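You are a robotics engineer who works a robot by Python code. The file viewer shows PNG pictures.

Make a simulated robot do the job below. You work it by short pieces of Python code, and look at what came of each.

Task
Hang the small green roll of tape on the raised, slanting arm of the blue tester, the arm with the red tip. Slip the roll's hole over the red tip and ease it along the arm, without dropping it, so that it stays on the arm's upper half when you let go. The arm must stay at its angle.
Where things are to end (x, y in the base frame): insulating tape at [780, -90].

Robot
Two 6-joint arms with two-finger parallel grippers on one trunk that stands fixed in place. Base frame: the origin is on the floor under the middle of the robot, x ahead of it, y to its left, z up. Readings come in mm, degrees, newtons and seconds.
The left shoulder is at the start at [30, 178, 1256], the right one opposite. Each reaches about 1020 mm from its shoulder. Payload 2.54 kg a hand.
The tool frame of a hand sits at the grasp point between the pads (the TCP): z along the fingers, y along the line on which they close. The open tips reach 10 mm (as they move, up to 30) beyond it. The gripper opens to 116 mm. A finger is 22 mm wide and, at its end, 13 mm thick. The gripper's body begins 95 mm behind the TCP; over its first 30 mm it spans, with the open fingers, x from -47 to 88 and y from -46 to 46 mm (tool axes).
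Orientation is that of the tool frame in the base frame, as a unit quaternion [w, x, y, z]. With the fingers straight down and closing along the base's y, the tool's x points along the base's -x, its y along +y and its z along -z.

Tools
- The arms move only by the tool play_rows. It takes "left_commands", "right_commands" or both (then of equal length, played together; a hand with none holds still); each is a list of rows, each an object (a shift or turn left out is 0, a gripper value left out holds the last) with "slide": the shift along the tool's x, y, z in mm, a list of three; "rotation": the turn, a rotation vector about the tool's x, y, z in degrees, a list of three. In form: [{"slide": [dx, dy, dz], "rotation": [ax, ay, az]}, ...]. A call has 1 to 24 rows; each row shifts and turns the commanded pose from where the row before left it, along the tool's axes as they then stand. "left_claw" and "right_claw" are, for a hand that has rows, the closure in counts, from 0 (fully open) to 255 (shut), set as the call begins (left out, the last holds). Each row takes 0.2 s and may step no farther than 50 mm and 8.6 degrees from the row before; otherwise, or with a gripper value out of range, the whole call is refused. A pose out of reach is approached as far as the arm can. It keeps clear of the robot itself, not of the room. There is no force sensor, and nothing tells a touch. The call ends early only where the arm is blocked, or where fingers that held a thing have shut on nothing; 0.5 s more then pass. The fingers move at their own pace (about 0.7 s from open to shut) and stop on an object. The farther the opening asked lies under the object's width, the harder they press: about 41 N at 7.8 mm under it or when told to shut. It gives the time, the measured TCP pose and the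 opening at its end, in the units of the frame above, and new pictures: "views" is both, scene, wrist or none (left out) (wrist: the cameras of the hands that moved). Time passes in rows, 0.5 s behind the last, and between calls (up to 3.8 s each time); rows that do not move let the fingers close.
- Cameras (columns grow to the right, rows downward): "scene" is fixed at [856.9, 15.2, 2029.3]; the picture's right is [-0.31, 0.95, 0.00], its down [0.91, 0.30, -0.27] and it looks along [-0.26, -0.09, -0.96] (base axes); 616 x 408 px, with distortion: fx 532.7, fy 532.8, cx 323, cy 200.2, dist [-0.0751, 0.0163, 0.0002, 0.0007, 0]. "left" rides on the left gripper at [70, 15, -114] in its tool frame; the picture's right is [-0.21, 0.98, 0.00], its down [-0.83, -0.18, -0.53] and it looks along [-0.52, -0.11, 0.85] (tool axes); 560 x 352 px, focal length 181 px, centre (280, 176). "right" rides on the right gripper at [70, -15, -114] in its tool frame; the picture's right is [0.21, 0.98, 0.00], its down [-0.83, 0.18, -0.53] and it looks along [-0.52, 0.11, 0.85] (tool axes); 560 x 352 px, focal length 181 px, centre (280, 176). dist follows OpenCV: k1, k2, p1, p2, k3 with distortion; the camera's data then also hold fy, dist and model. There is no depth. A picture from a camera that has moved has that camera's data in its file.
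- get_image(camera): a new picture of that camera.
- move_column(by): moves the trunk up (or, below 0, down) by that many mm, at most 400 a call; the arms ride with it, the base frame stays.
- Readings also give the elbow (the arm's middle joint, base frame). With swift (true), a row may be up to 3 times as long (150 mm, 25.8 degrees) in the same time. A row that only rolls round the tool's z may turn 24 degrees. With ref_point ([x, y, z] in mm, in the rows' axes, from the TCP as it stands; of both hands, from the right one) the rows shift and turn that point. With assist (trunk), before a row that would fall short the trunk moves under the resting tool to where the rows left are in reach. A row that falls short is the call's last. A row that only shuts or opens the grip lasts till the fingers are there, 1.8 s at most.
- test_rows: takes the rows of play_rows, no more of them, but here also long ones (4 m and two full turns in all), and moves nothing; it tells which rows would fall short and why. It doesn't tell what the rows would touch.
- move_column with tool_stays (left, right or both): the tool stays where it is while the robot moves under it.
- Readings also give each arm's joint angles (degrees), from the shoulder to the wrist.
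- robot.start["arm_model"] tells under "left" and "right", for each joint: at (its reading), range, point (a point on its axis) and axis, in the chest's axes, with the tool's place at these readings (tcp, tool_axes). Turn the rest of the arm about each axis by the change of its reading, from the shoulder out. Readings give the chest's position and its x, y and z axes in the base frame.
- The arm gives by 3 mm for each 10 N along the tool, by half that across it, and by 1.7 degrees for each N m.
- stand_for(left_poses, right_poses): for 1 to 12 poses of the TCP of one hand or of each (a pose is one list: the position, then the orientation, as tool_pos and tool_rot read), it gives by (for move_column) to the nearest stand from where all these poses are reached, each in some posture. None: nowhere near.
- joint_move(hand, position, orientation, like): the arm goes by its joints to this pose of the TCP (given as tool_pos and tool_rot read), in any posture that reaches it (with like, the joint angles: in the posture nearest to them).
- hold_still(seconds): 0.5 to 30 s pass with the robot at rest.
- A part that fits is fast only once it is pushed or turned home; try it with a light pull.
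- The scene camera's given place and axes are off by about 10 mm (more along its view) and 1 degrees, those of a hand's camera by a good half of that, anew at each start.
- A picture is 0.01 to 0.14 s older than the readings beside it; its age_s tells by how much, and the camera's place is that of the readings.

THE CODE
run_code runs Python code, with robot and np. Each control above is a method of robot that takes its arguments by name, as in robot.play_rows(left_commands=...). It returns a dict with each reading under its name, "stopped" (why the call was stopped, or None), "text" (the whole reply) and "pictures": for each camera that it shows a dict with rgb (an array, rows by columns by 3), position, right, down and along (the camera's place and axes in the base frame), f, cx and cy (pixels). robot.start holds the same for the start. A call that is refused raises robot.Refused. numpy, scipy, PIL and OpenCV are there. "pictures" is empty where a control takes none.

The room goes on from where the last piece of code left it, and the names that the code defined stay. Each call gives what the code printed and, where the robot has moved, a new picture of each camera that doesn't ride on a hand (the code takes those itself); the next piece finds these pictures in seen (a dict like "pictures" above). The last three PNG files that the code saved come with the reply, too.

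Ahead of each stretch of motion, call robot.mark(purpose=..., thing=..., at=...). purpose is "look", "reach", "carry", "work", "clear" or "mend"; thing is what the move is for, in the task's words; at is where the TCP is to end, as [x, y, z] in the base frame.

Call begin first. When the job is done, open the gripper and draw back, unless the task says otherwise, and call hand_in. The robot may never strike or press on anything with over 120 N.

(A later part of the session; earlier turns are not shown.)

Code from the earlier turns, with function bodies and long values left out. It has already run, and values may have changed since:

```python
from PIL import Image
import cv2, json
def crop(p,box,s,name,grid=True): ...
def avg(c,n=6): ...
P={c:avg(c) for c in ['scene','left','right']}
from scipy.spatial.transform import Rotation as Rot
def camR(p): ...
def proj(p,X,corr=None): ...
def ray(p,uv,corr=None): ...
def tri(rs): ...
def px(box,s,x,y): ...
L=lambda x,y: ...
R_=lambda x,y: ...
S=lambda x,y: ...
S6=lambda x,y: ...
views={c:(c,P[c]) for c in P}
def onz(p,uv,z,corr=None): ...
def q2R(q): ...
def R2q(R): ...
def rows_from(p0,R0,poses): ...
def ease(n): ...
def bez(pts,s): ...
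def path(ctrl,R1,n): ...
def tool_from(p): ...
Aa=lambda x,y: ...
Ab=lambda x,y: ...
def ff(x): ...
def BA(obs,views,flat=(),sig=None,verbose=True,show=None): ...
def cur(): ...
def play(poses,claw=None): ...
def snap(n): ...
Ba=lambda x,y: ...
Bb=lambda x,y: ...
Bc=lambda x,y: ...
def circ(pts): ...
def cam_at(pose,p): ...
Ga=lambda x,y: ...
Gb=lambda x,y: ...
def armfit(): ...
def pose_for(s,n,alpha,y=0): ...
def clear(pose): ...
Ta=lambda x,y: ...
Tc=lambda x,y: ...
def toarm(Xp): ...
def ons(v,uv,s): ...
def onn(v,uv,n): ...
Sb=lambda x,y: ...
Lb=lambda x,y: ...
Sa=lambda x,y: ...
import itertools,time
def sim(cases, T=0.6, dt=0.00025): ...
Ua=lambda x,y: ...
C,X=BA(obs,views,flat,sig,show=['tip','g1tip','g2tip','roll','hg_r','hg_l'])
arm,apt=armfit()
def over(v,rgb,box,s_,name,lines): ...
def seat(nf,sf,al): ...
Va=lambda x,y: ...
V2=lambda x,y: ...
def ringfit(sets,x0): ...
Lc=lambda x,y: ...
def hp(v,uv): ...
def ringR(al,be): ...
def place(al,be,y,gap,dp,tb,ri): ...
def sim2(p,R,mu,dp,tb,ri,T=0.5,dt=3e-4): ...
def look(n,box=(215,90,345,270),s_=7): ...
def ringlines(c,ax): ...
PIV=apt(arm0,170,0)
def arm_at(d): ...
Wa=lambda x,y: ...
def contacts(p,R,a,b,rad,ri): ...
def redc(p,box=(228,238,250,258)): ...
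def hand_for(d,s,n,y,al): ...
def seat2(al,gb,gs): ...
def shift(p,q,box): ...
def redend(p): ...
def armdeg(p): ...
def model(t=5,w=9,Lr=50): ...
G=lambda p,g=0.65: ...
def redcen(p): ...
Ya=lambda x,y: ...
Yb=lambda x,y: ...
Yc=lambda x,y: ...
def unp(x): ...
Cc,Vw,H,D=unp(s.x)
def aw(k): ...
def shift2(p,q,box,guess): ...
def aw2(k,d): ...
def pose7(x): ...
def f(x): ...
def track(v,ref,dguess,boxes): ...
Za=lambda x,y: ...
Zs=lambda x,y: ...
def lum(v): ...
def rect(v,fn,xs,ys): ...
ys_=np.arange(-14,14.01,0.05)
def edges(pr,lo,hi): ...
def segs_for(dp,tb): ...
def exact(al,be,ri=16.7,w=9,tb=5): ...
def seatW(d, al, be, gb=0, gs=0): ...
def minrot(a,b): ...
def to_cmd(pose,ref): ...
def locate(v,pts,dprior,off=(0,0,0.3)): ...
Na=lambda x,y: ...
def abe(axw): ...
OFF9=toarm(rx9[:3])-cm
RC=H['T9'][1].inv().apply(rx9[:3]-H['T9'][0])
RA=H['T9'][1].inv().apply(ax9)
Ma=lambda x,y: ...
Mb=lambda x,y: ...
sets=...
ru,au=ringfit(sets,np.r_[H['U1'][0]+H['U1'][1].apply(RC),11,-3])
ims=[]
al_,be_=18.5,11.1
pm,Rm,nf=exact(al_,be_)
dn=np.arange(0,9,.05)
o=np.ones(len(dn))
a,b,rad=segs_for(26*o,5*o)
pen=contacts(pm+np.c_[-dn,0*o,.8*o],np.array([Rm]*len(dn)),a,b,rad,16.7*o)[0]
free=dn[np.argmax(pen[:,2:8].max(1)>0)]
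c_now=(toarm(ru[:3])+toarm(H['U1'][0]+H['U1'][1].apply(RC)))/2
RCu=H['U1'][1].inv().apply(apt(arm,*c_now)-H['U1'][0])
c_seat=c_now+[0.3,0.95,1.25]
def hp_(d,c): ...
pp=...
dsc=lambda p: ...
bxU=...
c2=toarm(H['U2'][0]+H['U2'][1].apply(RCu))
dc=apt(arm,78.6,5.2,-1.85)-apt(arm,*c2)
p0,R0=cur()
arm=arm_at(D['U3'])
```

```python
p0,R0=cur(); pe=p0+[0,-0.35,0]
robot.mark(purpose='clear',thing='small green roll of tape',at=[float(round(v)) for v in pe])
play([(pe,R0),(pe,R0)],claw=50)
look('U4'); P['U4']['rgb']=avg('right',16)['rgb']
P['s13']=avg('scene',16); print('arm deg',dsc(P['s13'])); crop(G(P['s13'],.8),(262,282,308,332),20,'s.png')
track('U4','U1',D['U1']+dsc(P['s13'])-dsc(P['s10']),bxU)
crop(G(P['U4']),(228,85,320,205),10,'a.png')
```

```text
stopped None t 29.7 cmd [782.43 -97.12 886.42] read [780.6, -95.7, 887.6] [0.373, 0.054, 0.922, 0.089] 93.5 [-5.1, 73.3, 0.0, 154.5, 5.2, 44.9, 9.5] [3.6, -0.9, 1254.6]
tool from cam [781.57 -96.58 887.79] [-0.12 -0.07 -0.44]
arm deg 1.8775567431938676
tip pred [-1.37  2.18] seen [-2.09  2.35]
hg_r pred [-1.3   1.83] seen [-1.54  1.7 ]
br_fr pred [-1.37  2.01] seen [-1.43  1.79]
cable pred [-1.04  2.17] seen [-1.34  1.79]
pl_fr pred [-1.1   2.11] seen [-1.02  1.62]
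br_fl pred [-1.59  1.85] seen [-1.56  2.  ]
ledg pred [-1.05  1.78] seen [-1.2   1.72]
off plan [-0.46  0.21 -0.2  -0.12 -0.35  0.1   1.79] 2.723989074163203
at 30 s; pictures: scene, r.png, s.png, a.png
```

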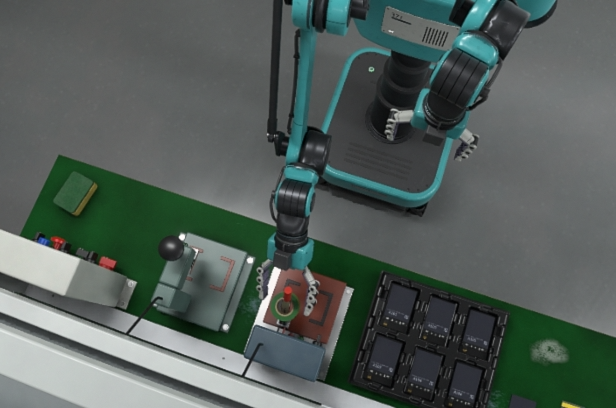

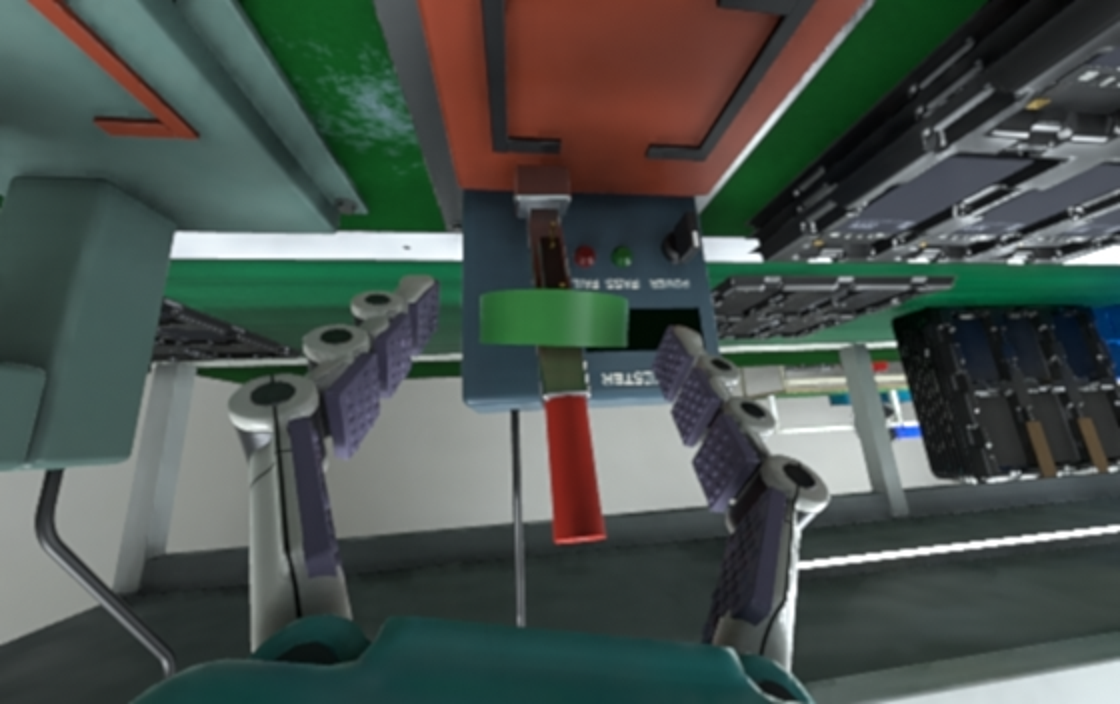

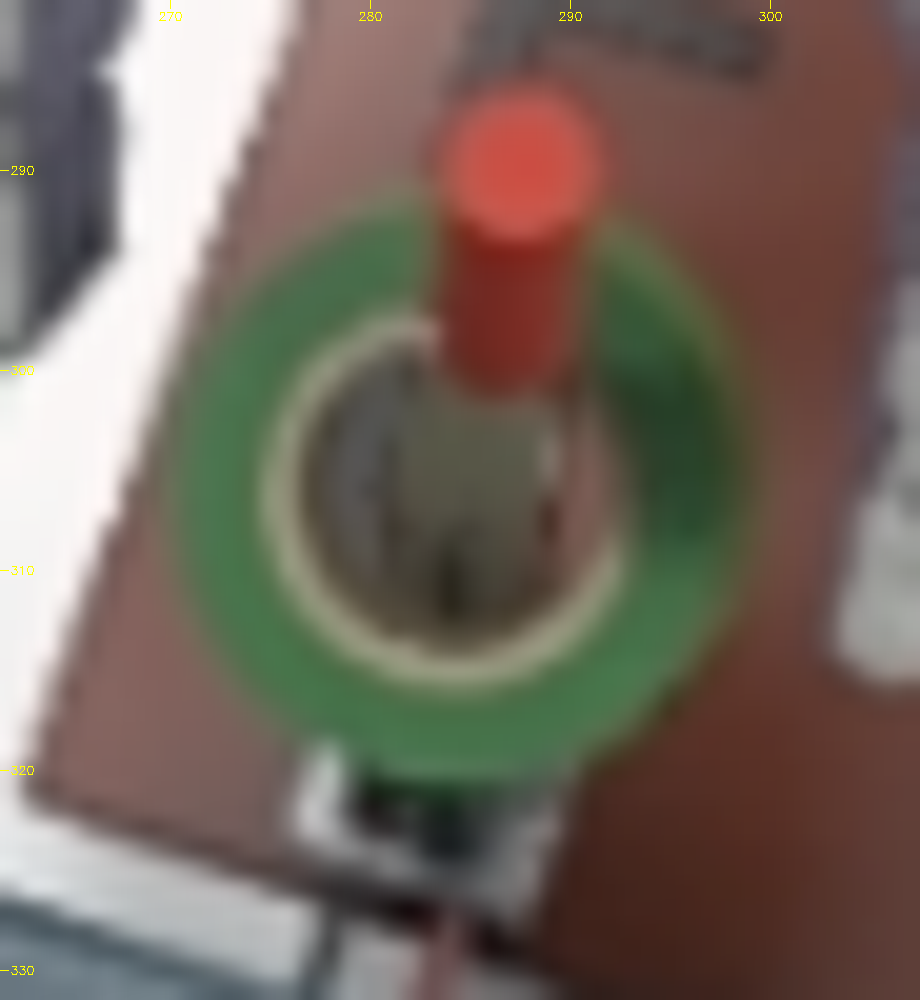

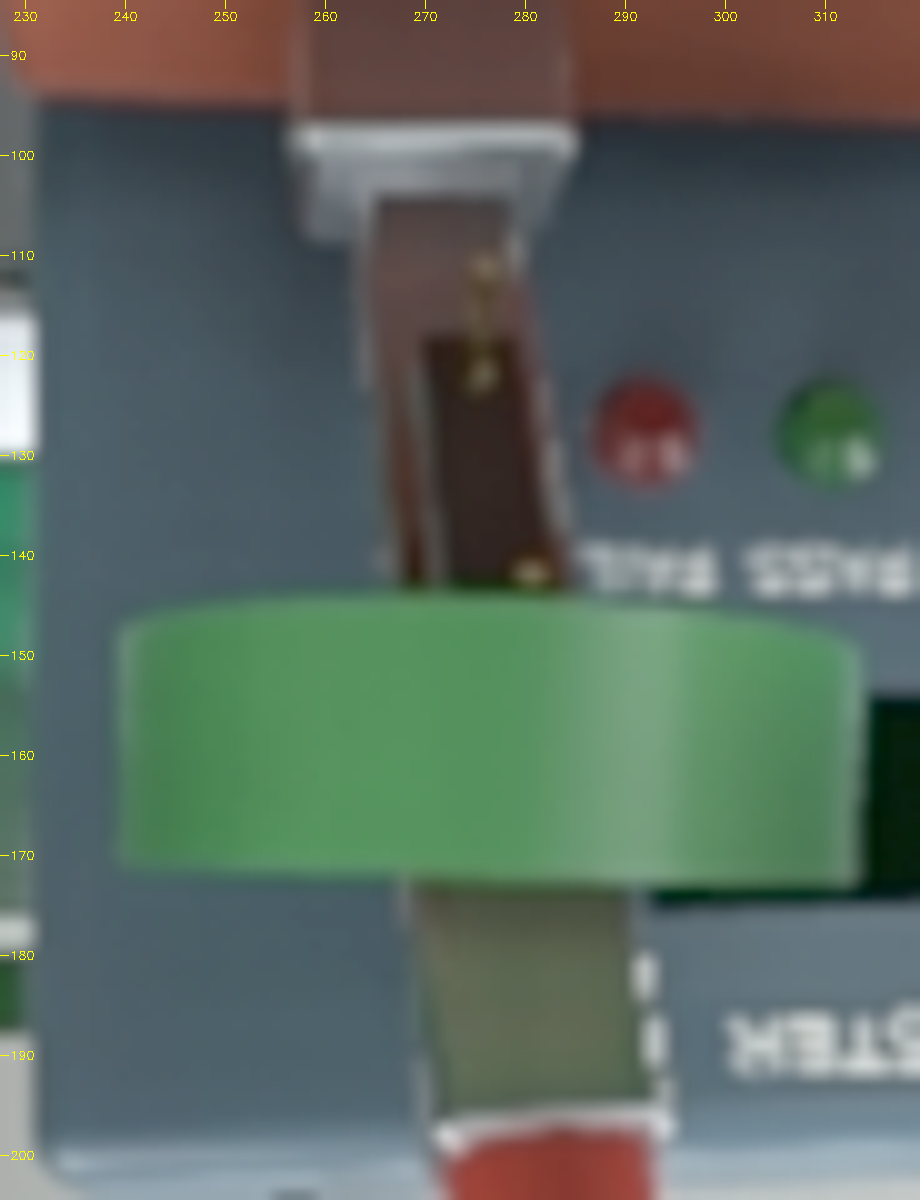

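```python
r=robot.hold_still(seconds=2); print(r['time'])
look('U5'); P['U5']['rgb']=avg('right',16)['rgb']
P['s14']=avg('scene',16); print('arm deg',dsc(P['s13']),dsc(P['s14']))
for k,b in dict(tip=(272,260,310,277),roll=(234,140,262,176),hinge=(254,78,290,101)).items(): print(k,shift2(P['U4'],P['U5'],b,(0,0)))
views['U4']=('right',cam_at(H['U4'],P['U4'])); C['U4']=Cc['hand']; arm=arm_at(D['U4'])
sets=[('U4',31.3,9.5,[Mb(*a) for a in[(118,866),(200,872),(350,877),(500,881),(720,887),(820,888),(862,885)]]),
('U4',31.3,-9.5,[Mb(*a) for a in[(118,630),(200,606),(320,595),(480,595),(650,606),(790,627),(866,655)]]),
('scene',18.5,9.5,[Zs(*a) for a in[(281,485),(327,605),(455,668),(590,600),(325,372)]])]
rf,af=ringfit(sets,np.array([799.5,-94,869,4,13.])); print(abe(af),'tip s',ons('U4',np.array(Ma(436,1139))+[-2.09,2.35],0),onn('U4',np.array(Ma(436,1139))+[-2.09,2.35],0))
print('bar end',onn('U4',Mb(440,198),5.7),'upper pin',onn('U4',Mb(532,574),25.5))
```

```text
31.7
tool from cam [781.56 -96.59 887.68] [-0.12 -0.07 -0.44]
arm deg 1.8775567431938676 1.8918975763660826
tip [0.05 0.1 ]
roll [0.12 0.05]
hinge [ 0.12 -0.03]
ring [799.36 -94.26 868.91   2.86  13.71] axis [ 0.24 -0.05  0.97] rms 0.1666265238701722 arm frame [83.93  2.01 -0.68] [-0.82 -0.58 -0.05]
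(np.float64(35.1583142954955), np.float64(3.022126582191911)) tip s [ 0.    3.22 -0.06] [0.37 0.   0.44]
bar end [159.69   5.7   -0.17] upper pin [83.49 25.5   0.46]
at 32 s; pictures: scene, r.png, a.png
```

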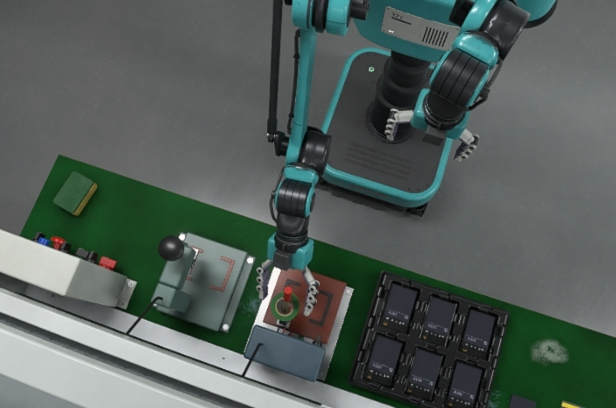

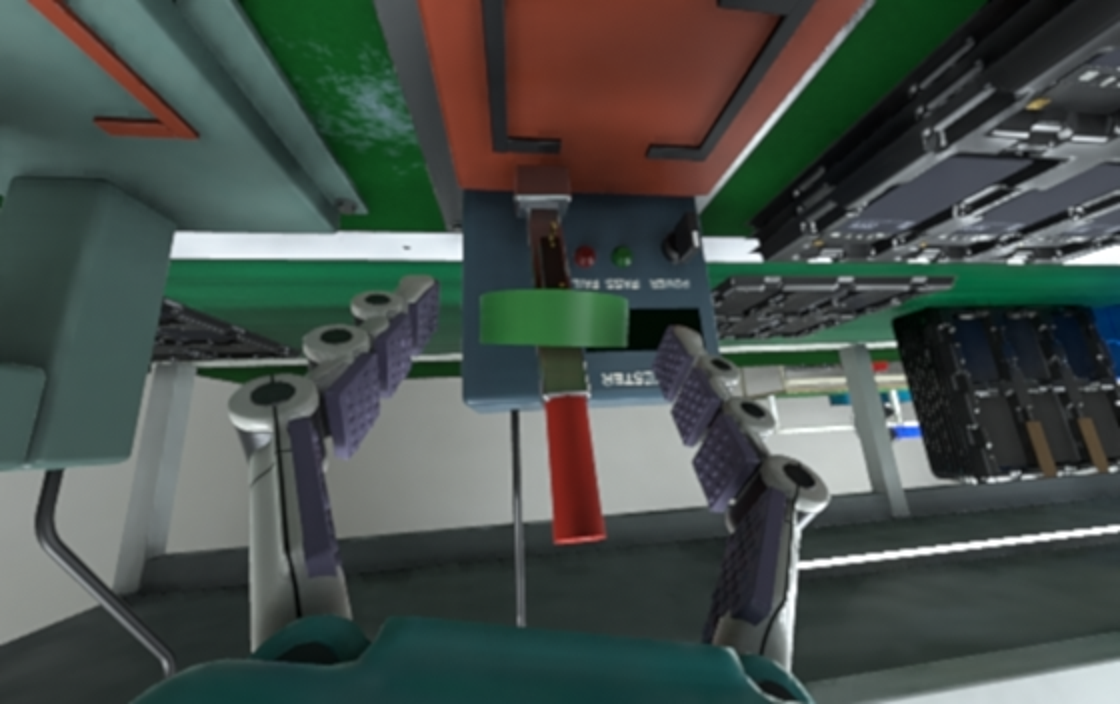

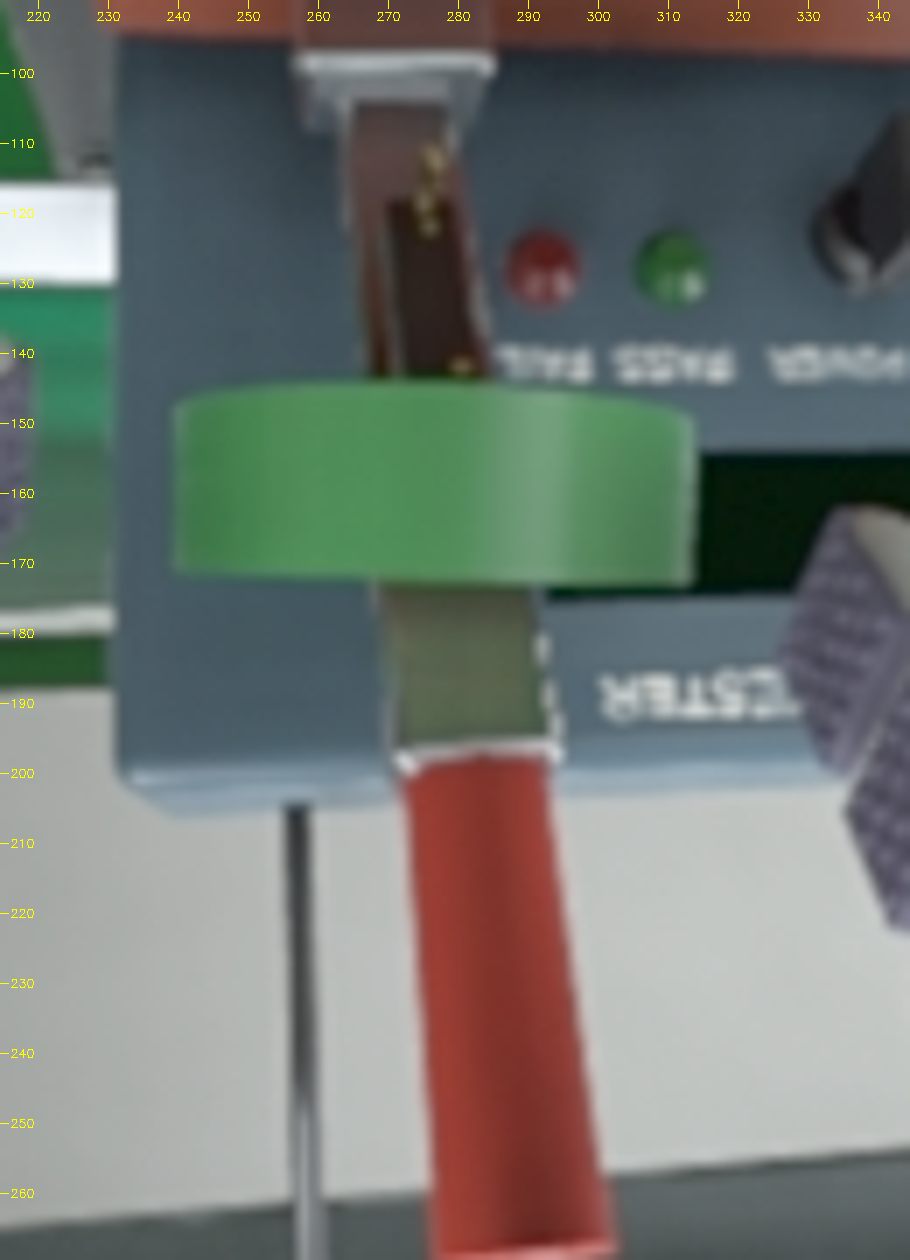

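```python
NP=12
def pcontacts(p,R,ra,ph,dp=25.6):
    N=len(p); h=9.5; ang=ph[:,None]+np.arange(NP)*2*np.pi/NP; U=np.stack([np.cos(ang),np.sin(ang)],-1)  # face normals, ring frame
    sg=[((-5,y,-48),(-5,y,-150),0) for y in(-9,9)]+[((5,y,-48),(5,y,-150),0) for y in(-9,9)]+[((-5,y,-48),(5,y,-48),0) for y in(-9,9)]+[((13.2,y,-76.5),(13.2,y,-127),0) for y in(-5,5)]+[((13,0,-84),(dp-1.,0,-84),1.5)]
    a=np.array([s[0] for s in sg],float); b=np.array([s[1] for s in sg],float); rad=np.array([s[2] for s in sg]); K=len(sg); st=2*np.pi/NP
    rm=((ra+30.3)/2)[:,None,None]; hw=((30.3-ra)/2)[:,None,None]; P_=ph[:,None,None]
    def sdf(q):
        r=np.hypot(q[...,0],q[...,1])*np.cos((np.arctan2(q[...,1],q[...,0])-P_+st/2)%st-st/2); u=abs(r-rm)-hw; w=abs(q[...,2])-h
        return np.hypot(np.maximum(u+.02,0),np.maximum(w+.02,0))+np.minimum(np.maximum(u,w)+.02,0)-.02
    la=np.einsum('nji,nkj->nki',R,a[None]-p[:,None]); ld=np.einsum('nji,kj->nki',R,b-a); Gd=np.linspace(-1,1,9)
    t=np.broadcast_to(np.linspace(0,1,27),(N,K,27)); wd=1/26
    for j in range(6):
        d=sdf(la[:,:,None]+t[...,None]*ld[:,:,None]); tb_=np.take_along_axis(t,d.argmin(2)[...,None],2); t=np.clip(tb_+wd*Gd,0,1); wd/=4
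    q=la+tb_*ld; E=np.r_[np.zeros((1,3)),np.eye(3)*1e-4]; d=sdf(q[:,:,None]+E); gr=d[...,1:]-d[...,:1]
    inner=((tb_>1e-3)&(tb_<1-1e-3)); lu=ld/np.linalg.norm(ld,axis=2,keepdims=True); gr=gr-inner*(gr*lu).sum(2,keepdims=True)*lu
    gr/=np.linalg.norm(gr,axis=2,keepdims=True)+1e-14
    n=-np.einsum('nij,nkj->nki',R,gr); pen=rad-d[...,0]; r=np.einsum('nij,nkj->nki',R,q)+n*rad[:,None]
    Uw=np.einsum('nij,nkj->nki',R[:,:,:2],U); Tw=np.cross(R[:,None,:,2],Uw); pens=[pen]; ns=[n]; rs=[r]
    for z in(h,-h):
        m=p[:,None]+ra[:,None,None]*Uw+z*R[:,None,:,2]; t=-(m[...,:2]*Tw[...,:2]).sum(2)/(Tw[...,:2]**2).sum(2); c=m+t[...,None]*Tw; dd=np.hypot(c[...,0],c[...,1])
        pens.append(np.where((c[...,2]>-48.3)&(c[...,2]<0),7.5-dd,-1)); ns.append(c*[1,1,0]/dd[...,None]); rs.append(c-p[:,None])
    return np.concatenate(pens,1),np.concatenate(ns,1),np.concatenate(rs,1),K
def sim3(p,R,ra,ph,m1,m2,T=0.6,dt=2.5e-4):
    N=len(p); g=9810*np.array([np.sin(np.radians(20)),0,-np.cos(np.radians(20))]); pen,_,_,K=pcontacts(p,R,ra,ph); M=pen.shape[1]
    mu=np.where(np.arange(M)<K,m1[:,None],m2[:,None]); v=np.zeros((N,3)); w=np.zeros((N,3)); ft=np.zeros((N,M,3)); I=np.array([345,345,630.]); k=4e5; c=300; p=p.copy(); R=R.copy(); act=np.arange(N); still=np.zeros(N)
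    for it in range(int(T/dt)):
        i=act; pen,n,r,_=pcontacts(p[i],R[i],ra[i],ph[i])
        vc=v[i,None]+np.cross(w[i,None],r); vn=(vc*n).sum(2); fn=np.where(pen>0,np.maximum(k*pen-c*vn,0),0)
        vt=vc-vn[...,None]*n; f=ft[i]-k*vt*dt; f-=(f*n).sum(2,keepdims=True)*n; lim=(mu[i]*fn)[...,None]
        f*=np.minimum(1,lim/(np.linalg.norm(f,axis=2,keepdims=True)+1e-9)); ft[i]=f; f2=f-c*vt; f2*=np.minimum(1,lim/(np.linalg.norm(f2,axis=2,keepdims=True)+1e-9))
        F=fn[...,None]*n+f2; v[i]+=(F.sum(1)+g)*dt; w[i]+=np.einsum('nij,nj->ni',R[i],np.einsum('nji,nj->ni',R[i],np.cross(r,F).sum(1))/I)*dt
        p[i]+=v[i]*dt; R[i]=Rot.from_rotvec(w[i]*dt).as_matrix()@R[i]
        still[i]=np.where(np.linalg.norm(v[i],axis=1)<.05,still[i]+1,0); act=i[(p[i,2]>-100)&(still[i]<150)]
        if not len(act): break
    return p,R
# eps: turn of the hole's corner away from straight back; psi: where the ring's centre hangs round the red tip
cases=[(eps,psi,ra_,m1,m2) for eps in(0,3,7,11,15) for psi in (-12,0,12,25) for ra_ in(15.8,16.15,16.7) for m1,m2 in[(.4,.4),(.4,.7),(.4,1.)]]
A=np.array(cases,float); eps,psi,ra_,m1,m2=A.T; ph=np.radians(eps+15); u=np.c_[np.cos(np.radians(psi)),np.sin(np.radians(psi)),0*psi]; p_=np.c_[0*psi,0*psi,-38.4+0*psi]; R__=np.array([np.eye(3)]*len(A))
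for st in(1,.1,.01):
    for j in range(11):
        q=p_+st*u; ok=pcontacts(q,R__,ra_,ph)[0].max(1)<0; p_[ok]=q[ok]
t0=time.time(); pf,Rf=sim3(p_,R__,ra_,ph,m1,m2); print(time.time()-t0)
for j in range(0,len(A),9): print(cases[j][:2],-pf[j:j+9,2].round(0),'alpha',np.degrees(np.arcsin(-Rf[j:j+9:3,0,2])).round(0),'beta',np.degrees(np.arcsin(Rf[j:j+9:3,1,2])).round(0))
```

```text
14.097220420837402
(0, -12) [84. 84. 84. 85. 84. 85. 86. 86. 85.] alpha [35. 37. 39.] beta [-3. -2. -0.]
(0, 0) [ 84.  39.  84.  85.  85.  85. 100.  86.  86.] alpha [35. 37. -2.] beta [ 3.  0. -0.]
(0, 12) [84. 84. 84. 85. 85. 85. 86. 84. 84.] alpha [35. 37. 39.] beta [ 2.  1. -0.]
(0, 25) [84. 84. 84. 83. 85. 84. 84. 86. 85.] alpha [34. 33. 34.] beta [ 3. -6. -6.]
(3, -12) [84. 84. 84. 84. 83. 85. 86. 85. 86.] alpha [35. 36. 39.] beta [-3. -3.  0.]
(3, 0) [ 84.  84.  84.  85.  85.  85. 100.  86.  86.] alpha [33. 37. -0.] beta [-4.  0.  0.]
(3, 12) [84. 84. 84. 85. 85. 85. 86. 86. 86.] alpha [35. 37. 39.] beta [1. 0. 2.]
(3, 25) [83. 84. 84. 84. 85. 85. 86. 86. 86.] alpha [34. 35. 39.] beta [-3. -3. -1.]
(7, -12) [83. 84. 84. 85. 85. 85. 86. 85. 84.] alpha [32. 38. 39.] beta [ 5. -0. -1.]
(7, 0) [ 84.  84.  84.  85.  85.  85. 100.  86.  86.] alpha [36. 37. -0.] beta [-0. -1.  2.]
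(7, 12) [84. 84. 84. 85. 85. 85. 86. 86. 86.] alpha [34. 36. 39.] beta [4. 1. 2.]
(7, 25) [84. 84. 84. 84. 84. 85. 86. 86. 86.] alpha [36. 36. 39.] beta [ 0. -1.  0.]
(11, -12) [84. 84. 83. 84. 84. 84. 86. 85. 85.] alpha [35. 35. 38.] beta [-1. -3. -2.]
(11, 0) [ 84.  84.  84.  85.  85.  85. 100.  86.  86.] alpha [36. 37. -3.] beta [-0. -1. -4.]
(11, 12) [84. 84. 84. 85. 85. 85. 86. 86. 86.] alpha [35. 37. 39.] beta [1. 1. 1.]
(11, 25) [84. 84. 84. 85. 85. 85. 86. 85. 86.] alpha [34. 37. 38.] beta [4. 3. 3.]
(15, -12) [84. 84. 84. 85. 85. 85. 85. 85. 86.] alpha [35. 37. 38.] beta [-1. -0. -1.]
(15, 0) [84. 39. 84. 85. 85. 85. 76. 85. 86.] alpha [36. 37.  3.] beta [-0.  0.  0.]
(15, 12) [83. 84. 84. 84. 85. 85. 86. 86. 85.] alpha [34. 35. 39.] beta [-3.  2. -0.]
(15, 25) [84. 84. 84. 84. 85. 85. 86. 86. 86.] alpha [34. 35. 39.] beta [3. 4. 2.]
at 32 s; pictures: none, as the robot has not moved
```

```python
rng=np.random.default_rng(5); N=60000; o=np.ones(N)
tl=rng.uniform(0,38,N); az=rng.uniform(0,2*np.pi,N); R__=ringR(tl*np.cos(az),tl*np.sin(az)); rr=np.maximum(8.4*(1-tl/36),.5)*np.sqrt(rng.uniform(0,1,N)); a2=rng.uniform(0,2*np.pi,N)
p_=np.c_[rr*np.cos(a2),rr*np.sin(a2),-rng.uniform(20,68,N)]; ph=rng.uniform(0,np.pi/6,N)
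i=np.arange(4000); ok=pcontacts(p_[i],R__[i],15.9*o[i],ph[i])[0].max(1)<0; i=i[ok][:1300]; p_,R__,ph=p_[i],R__[i],ph[i]; o=o[i]; m2=rng.choice([.45,.7,1.],len(i))
low=rng.uniform(size=len(i))<.6
for j in range(40):
    q=p_-[0,0,.25]; ok=(pcontacts(q,R__,15.9*o,ph)[0].max(1)<0)&low; p_[ok]=q[ok]
t0=time.time(); pf,Rf=sim3(p_,R__,15.9*o,ph,.42*o,m2,T=0.4,dt=3e-4); print(len(i),time.time()-t0)
sf=-pf[:,2]; print(np.histogram(sf,[0,30,45,60,70,76,80,82,83,85,90,200]))
for j in np.argsort(sf)[:25]: print(m2[j],p_[j],np.degrees(np.arcsin([-R__[j,0,2],R__[j,1,2]])).round(),'->',pf[j],np.degrees(np.arcsin([-Rf[j,0,2],Rf[j,1,2]])).round())
```

```text
1300 66.95809721946716
(array([   0,    0,    0,    0,    0,    0,    5,   37, 1258,    0,    0]), array([  0,  30,  45,  60,  70,  76,  80,  82,  83,  85,  90, 200]))
0.7 [  0.11  -3.44 -65.76] [-5. -0.] -> [  3.34  -3.2  -80.78] [ 24. -11.]
1.0 [  0.46   0.52 -45.41] [-29.  11.] -> [  2.96  -2.99 -81.09] [ 25. -10.]
0.45 [  0.98   5.23 -74.55] [6. 4.] -> [  2.64   2.88 -81.58] [27.  9.]
1.0 [  0.37  -0.64 -53.09] [ -8. -27.] -> [  2.48   2.82 -81.8 ] [28.  9.]
0.45 [ -1.6    0.73 -40.58] [-1. 23.] -> [  2.11  -2.35 -81.98] [28. -8.]
0.45 [  1.82  -4.39 -74.63] [ 6. -5.] -> [  2.37  -2.59 -82.06] [ 28. -10.]
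0.45 [  2.47   5.55 -72.98] [ 0. -0.] -> [  2.07   2.54 -82.12] [29.  8.]
0.7 [ -0.87  -0.52 -34.82] [ -0. -21.] -> [  1.92   2.31 -82.17] [29.  8.]
1.0 [  3.     0.87 -34.37] [-11.  11.] -> [  1.87  -2.23 -82.23] [29. -8.]
0.45 [ -0.01  -4.74 -74.57] [12.  2.] -> [  1.86  -2.26 -82.25] [29. -7.]
0.7 [  3.62   3.04 -71.17] [ 1. -3.] -> [  1.9    2.42 -82.28] [29.  7.]
0.45 [ -0.4    4.18 -59.27] [-14.   0.] -> [  1.84   2.31 -82.29] [29.  7.]
0.45 [  4.09  -2.59 -68.95] [12. -8.] -> [  1.89  -2.11 -82.33] [29. -8.]
0.45 [  4.34  -2.23 -66.74] [-4. -1.] -> [  1.78  -2.23 -82.34] [29. -7.]
1.0 [  2.94  -2.91 -33.38] [ 4. 10.] -> [  1.95   2.12 -82.35] [29.  8.]
0.45 [  0.23   0.62 -40.39] [-19.  10.] -> [  2.06  -2.42 -82.37] [29. -9.]
0.45 [ -1.18   2.76 -51.12] [-9. 18.] -> [  1.78  -2.29 -82.37] [30. -7.]
0.45 [  3.87  -1.81 -64.64] [1. 0.] -> [  1.74  -2.12 -82.39] [30. -7.]
0.7 [  1.4    2.85 -36.08] [-5. 17.] -> [  2.06  -2.33 -82.4 ] [29. -8.]
0.7 [ -0.46  -4.78 -66.24] [0. 0.] -> [  1.91  -2.07 -82.43] [29. -8.]
0.45 [ -5.97   5.5  -35.83] [-0.  0.] -> [  2.12  -2.18 -82.45] [29. -9.]
0.7 [  0.03  -1.22 -37.62] [-10.  19.] -> [  1.94  -2.42 -82.47] [30. -8.]
0.45 [  1.79   3.11 -70.7 ] [-1. -2.] -> [  1.86   2.54 -82.54] [30.  7.]
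0.7 [ -3.22  -3.55 -63.02] [-10.  -1.] -> [  1.64  -2.25 -82.56] [30. -7.]
1.0 [  2.02  -1.89 -73.3 ] [16. -9.] -> [  1.58  -2.19 -82.6 ] [30. -7.]
at 32 s; pictures: none, as the robot has not moved
```

```python
Ra=H['U4'][1]; yv=Ra.apply([0,1,0]); y2=yv-(yv@af)*af; Ra=minrot(yv,y2/np.linalg.norm(y2))*Ra
ga=to_cmd((rf[:3]-Ra.apply([0,0.3,20.5]),Ra),'U4'); print(ga[0]-cur()[0],np.degrees((cur()[1].inv()*ga[1]).magnitude()),'tip in tool',ga[1].inv().apply(arm[:3]-ga[0]))
assert np.linalg.norm(ga[0]-cur()[0])<12
robot.mark(purpose='mend',thing='arm of the blue tester',at=[float(round(v)) for v in ga[0]+[3,0,1]])
play(path([ga[0]],ga[1],3),claw=85)
play([cur()],claw=138)
P['s15']=avg('scene',16); d0=dsc(P['s15']); print('arm deg',d0); assert 1<d0<2.8
p0,R0=cur(); pp=[]
for u in (.35,.8,1):
    Q=Rot.from_euler('y',u*(d0+0.35),degrees=True); pp.append((PIV+Q.apply(p0-PIV),Q*R0))
play(pp)
P['s16']=avg('scene',16); print('arm deg',dsc(P['s16']))
look('V1')
Image.fromarray(np.hstack([np.array(Image.fromarray(P[k]['rgb']).crop((262,275,312,335)).resize((600,720),Image.BICUBIC)) for k in ['scene','s16']])).save('s.png')
```

```text
[ 3.41  2.16 -2.2 ] 8.765963006805698 tip in tool [-33.08   5.21 -56.15]
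stopped None t 32.9 cmd [785.85 -94.96 884.22] read [784.3, -94.5, 886.2] [0.375, 0.008, 0.926, 0.027] 77.5 [-7.2, 73.6, 0.0, 153.5, -3.5, 45.6, 9.6] [3.7, -0.9, 1254.6]
stopped None t 33.6 cmd [785.85 -94.96 884.22] read [784.2, -94.6, 886.5] [0.375, 0.008, 0.926, 0.027] 61.8 [-7.2, 73.6, 0.0, 153.5, -3.5, 45.7, 9.6] [3.7, -0.8, 1254.6]
arm deg 1.5958261602873596
stopped None t 34.6 cmd [789.09 -94.96 885.76] read [786.5, -93.5, 887.0] [0.362, 0.008, 0.932, 0.026] 61.8 [-7.1, 73.3, 0.0, 151.8, -3.1, 47.5, 9.3] [3.3, -0.7, 1254.6]
arm deg 0.10197224468684395
tool from cam [786.44 -95.31 888.05] [ 0.02 -0.4  -0.56]
at 35 s; pictures: scene, r.png, a.png, s.png
```

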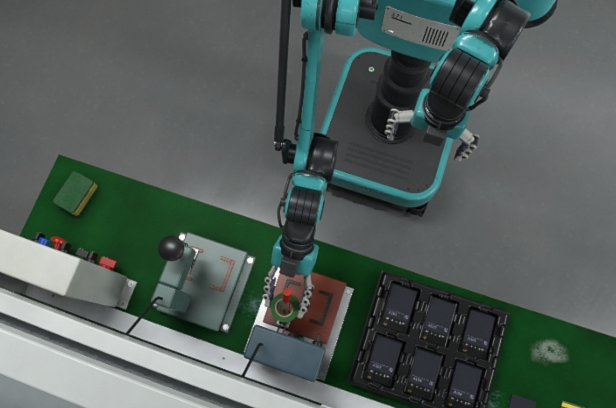

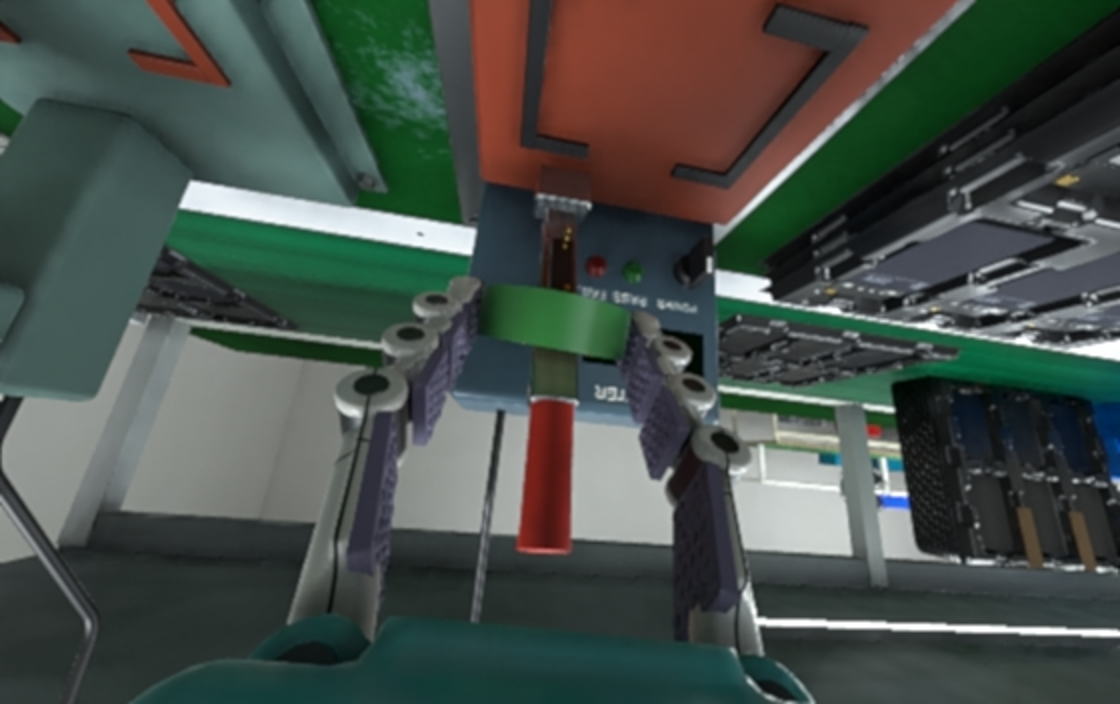

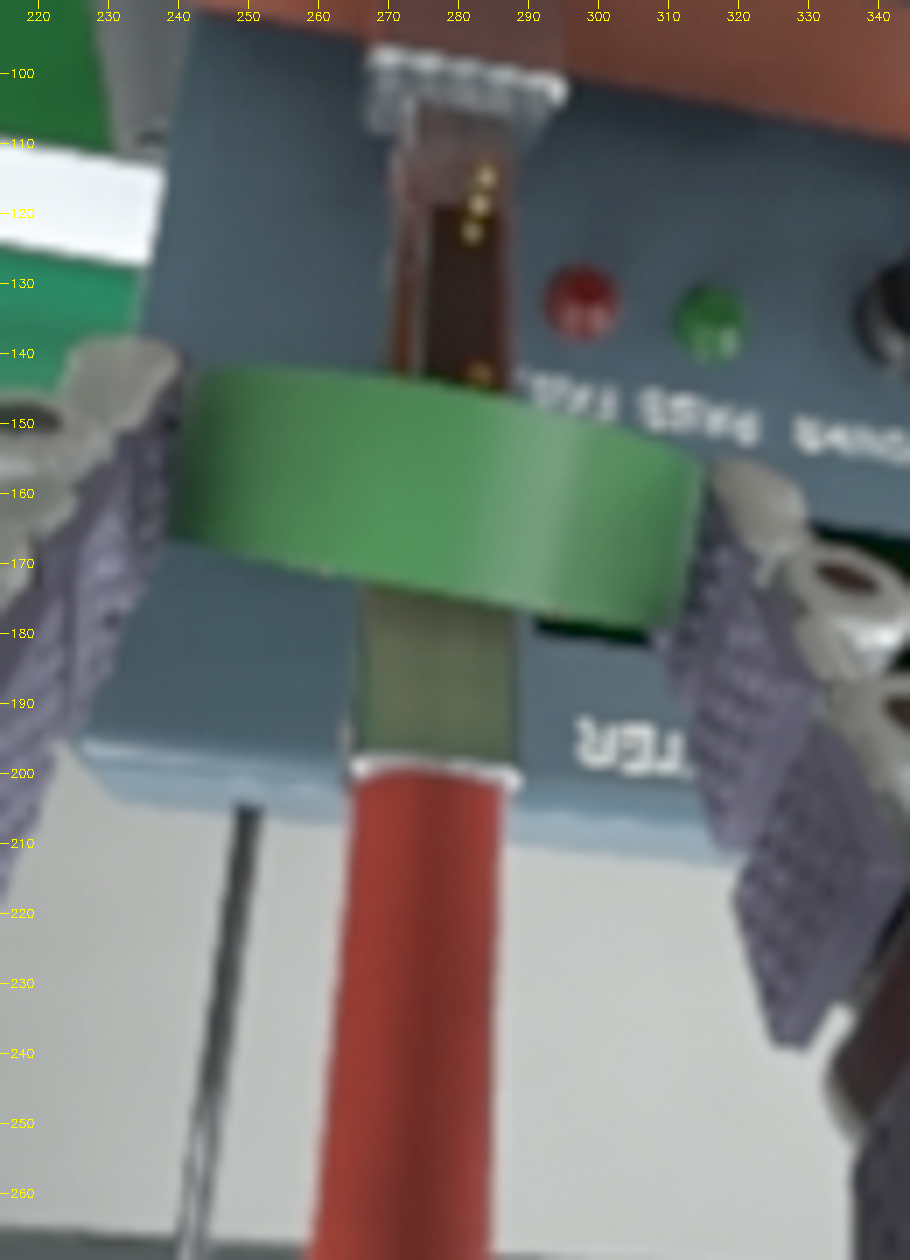

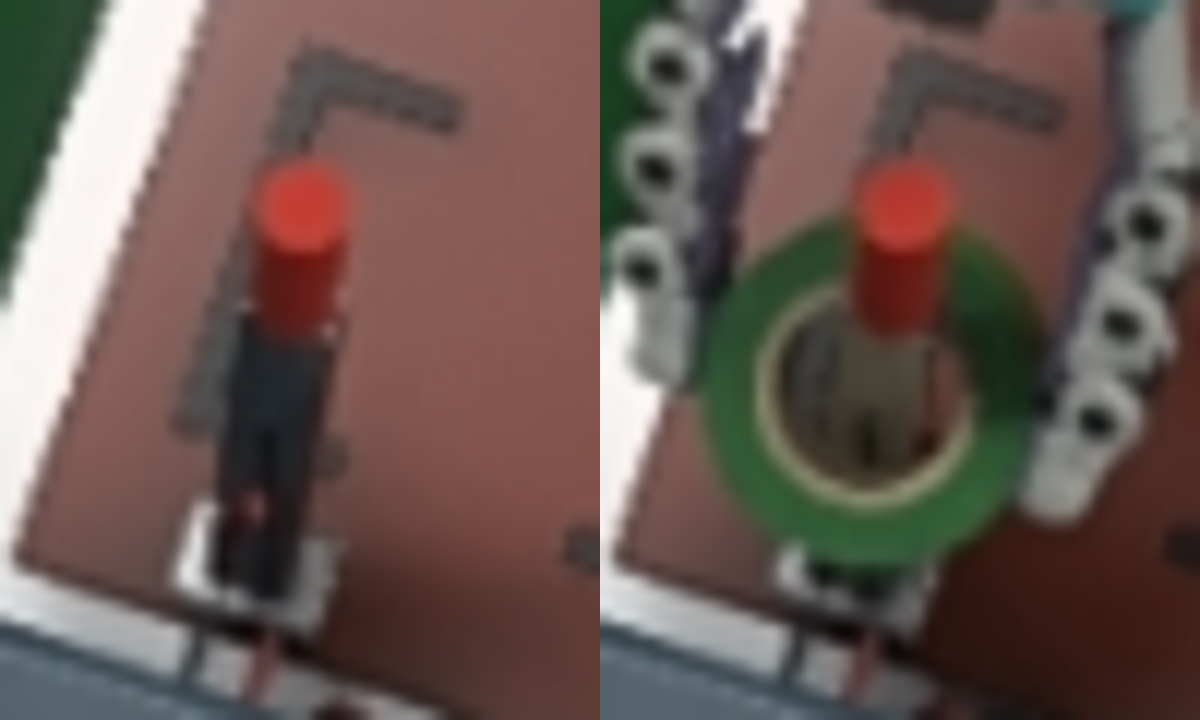

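```python
p0,R0=cur(); pe=p0+R0.apply([0,0,-190])
robot.mark(purpose='clear',thing='small green roll of tape',at=[float(round(v)) for v in pe])
pp=[cur()]+path([pe],R0,9); print(robot.test_rows(right_commands=rows_from(*cur(),pp))['text'])
play(pp,claw=0)
P['s17']=avg('scene',16); P['left6']=avg('left',10); print('arm deg',dsc(P['s17']),armdeg(P['left6'])[2])
snap('W')
Image.fromarray(np.hstack([np.array(Image.fromarray(P[k]['rgb']).crop((262,275,312,335)).resize((600,720),Image.BICUBIC)) for k in ['scene','s17']])).save('s.png')
Image.fromarray(np.hstack([np.array(Image.fromarray(P[k]['rgb']).crop((215,195,295,270)).resize((640,600),Image.BICUBIC)) for k in ['left','left6']])).save('l.png')
```

```text
every row is in reach
stopped None t 37.8 cmd [ 661.59 -103.45 1026.37] read [659.8, -101.1, 1026.9] [0.359, 0.01, 0.933, 0.029] 115.8 [-8.0, 43.4, 0.0, 157.8, -3.6, 47.7, 10.6] [3.2, -0.9, 1254.6]
arm deg 0.015368600718321414 5.834414114541823
tool from cam [ 659.44 -102.64 1028.01] [-0.15 -0.03 -0.23]
at 38 s; pictures: scene, r.png, s.png, l.png
```

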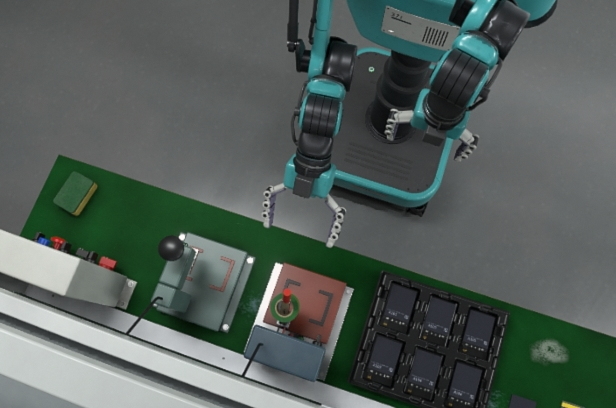

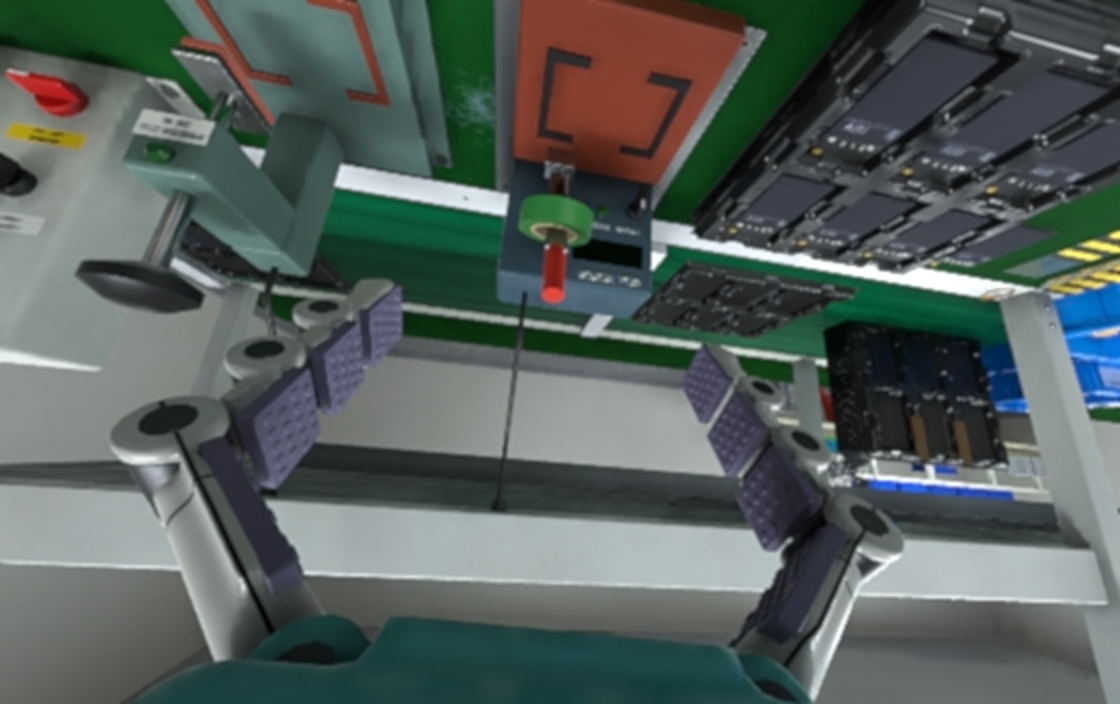

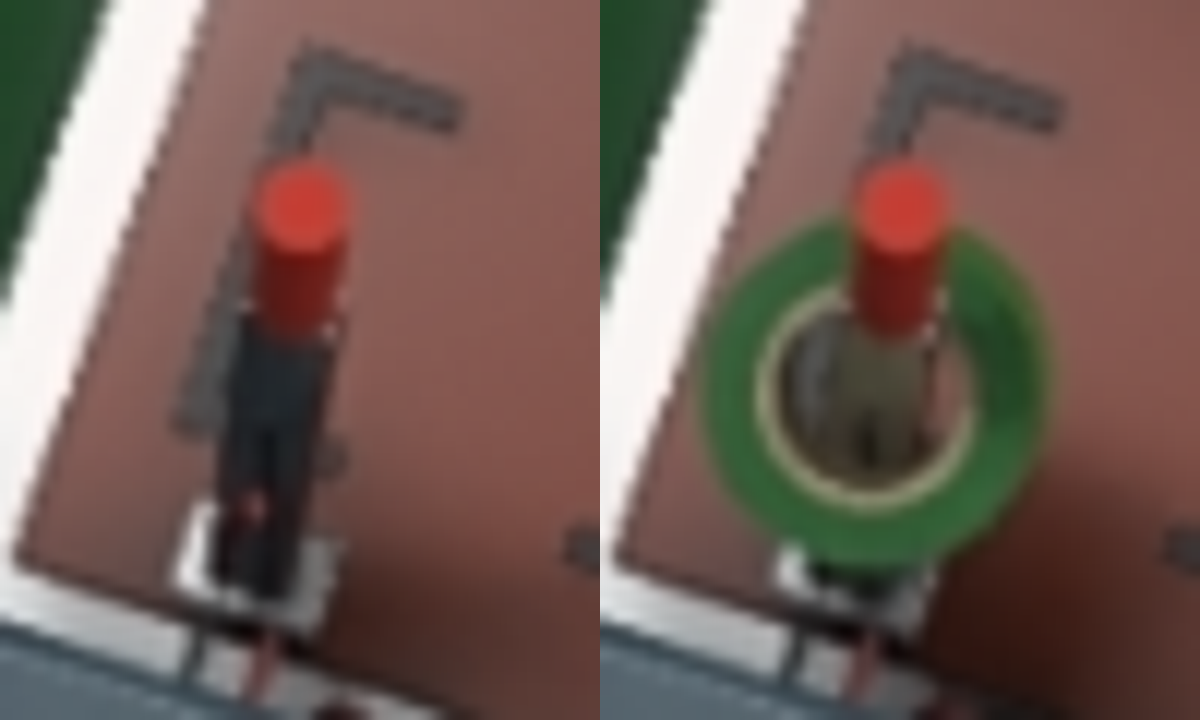

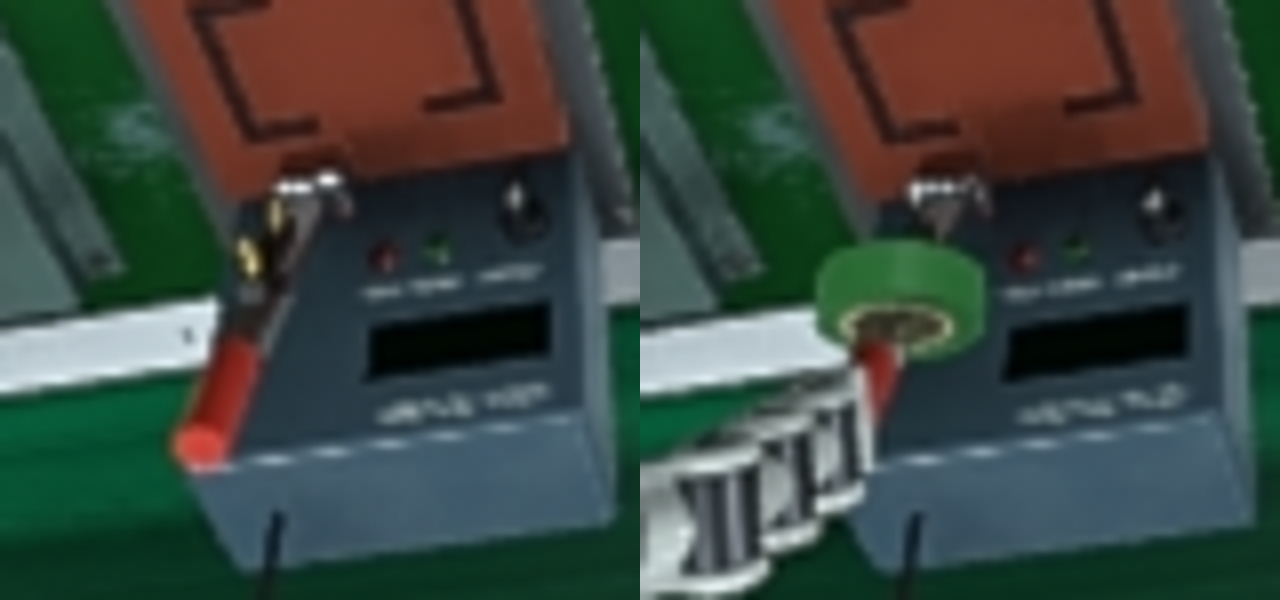

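Request:
hand_in()

```text
Handed in.
```

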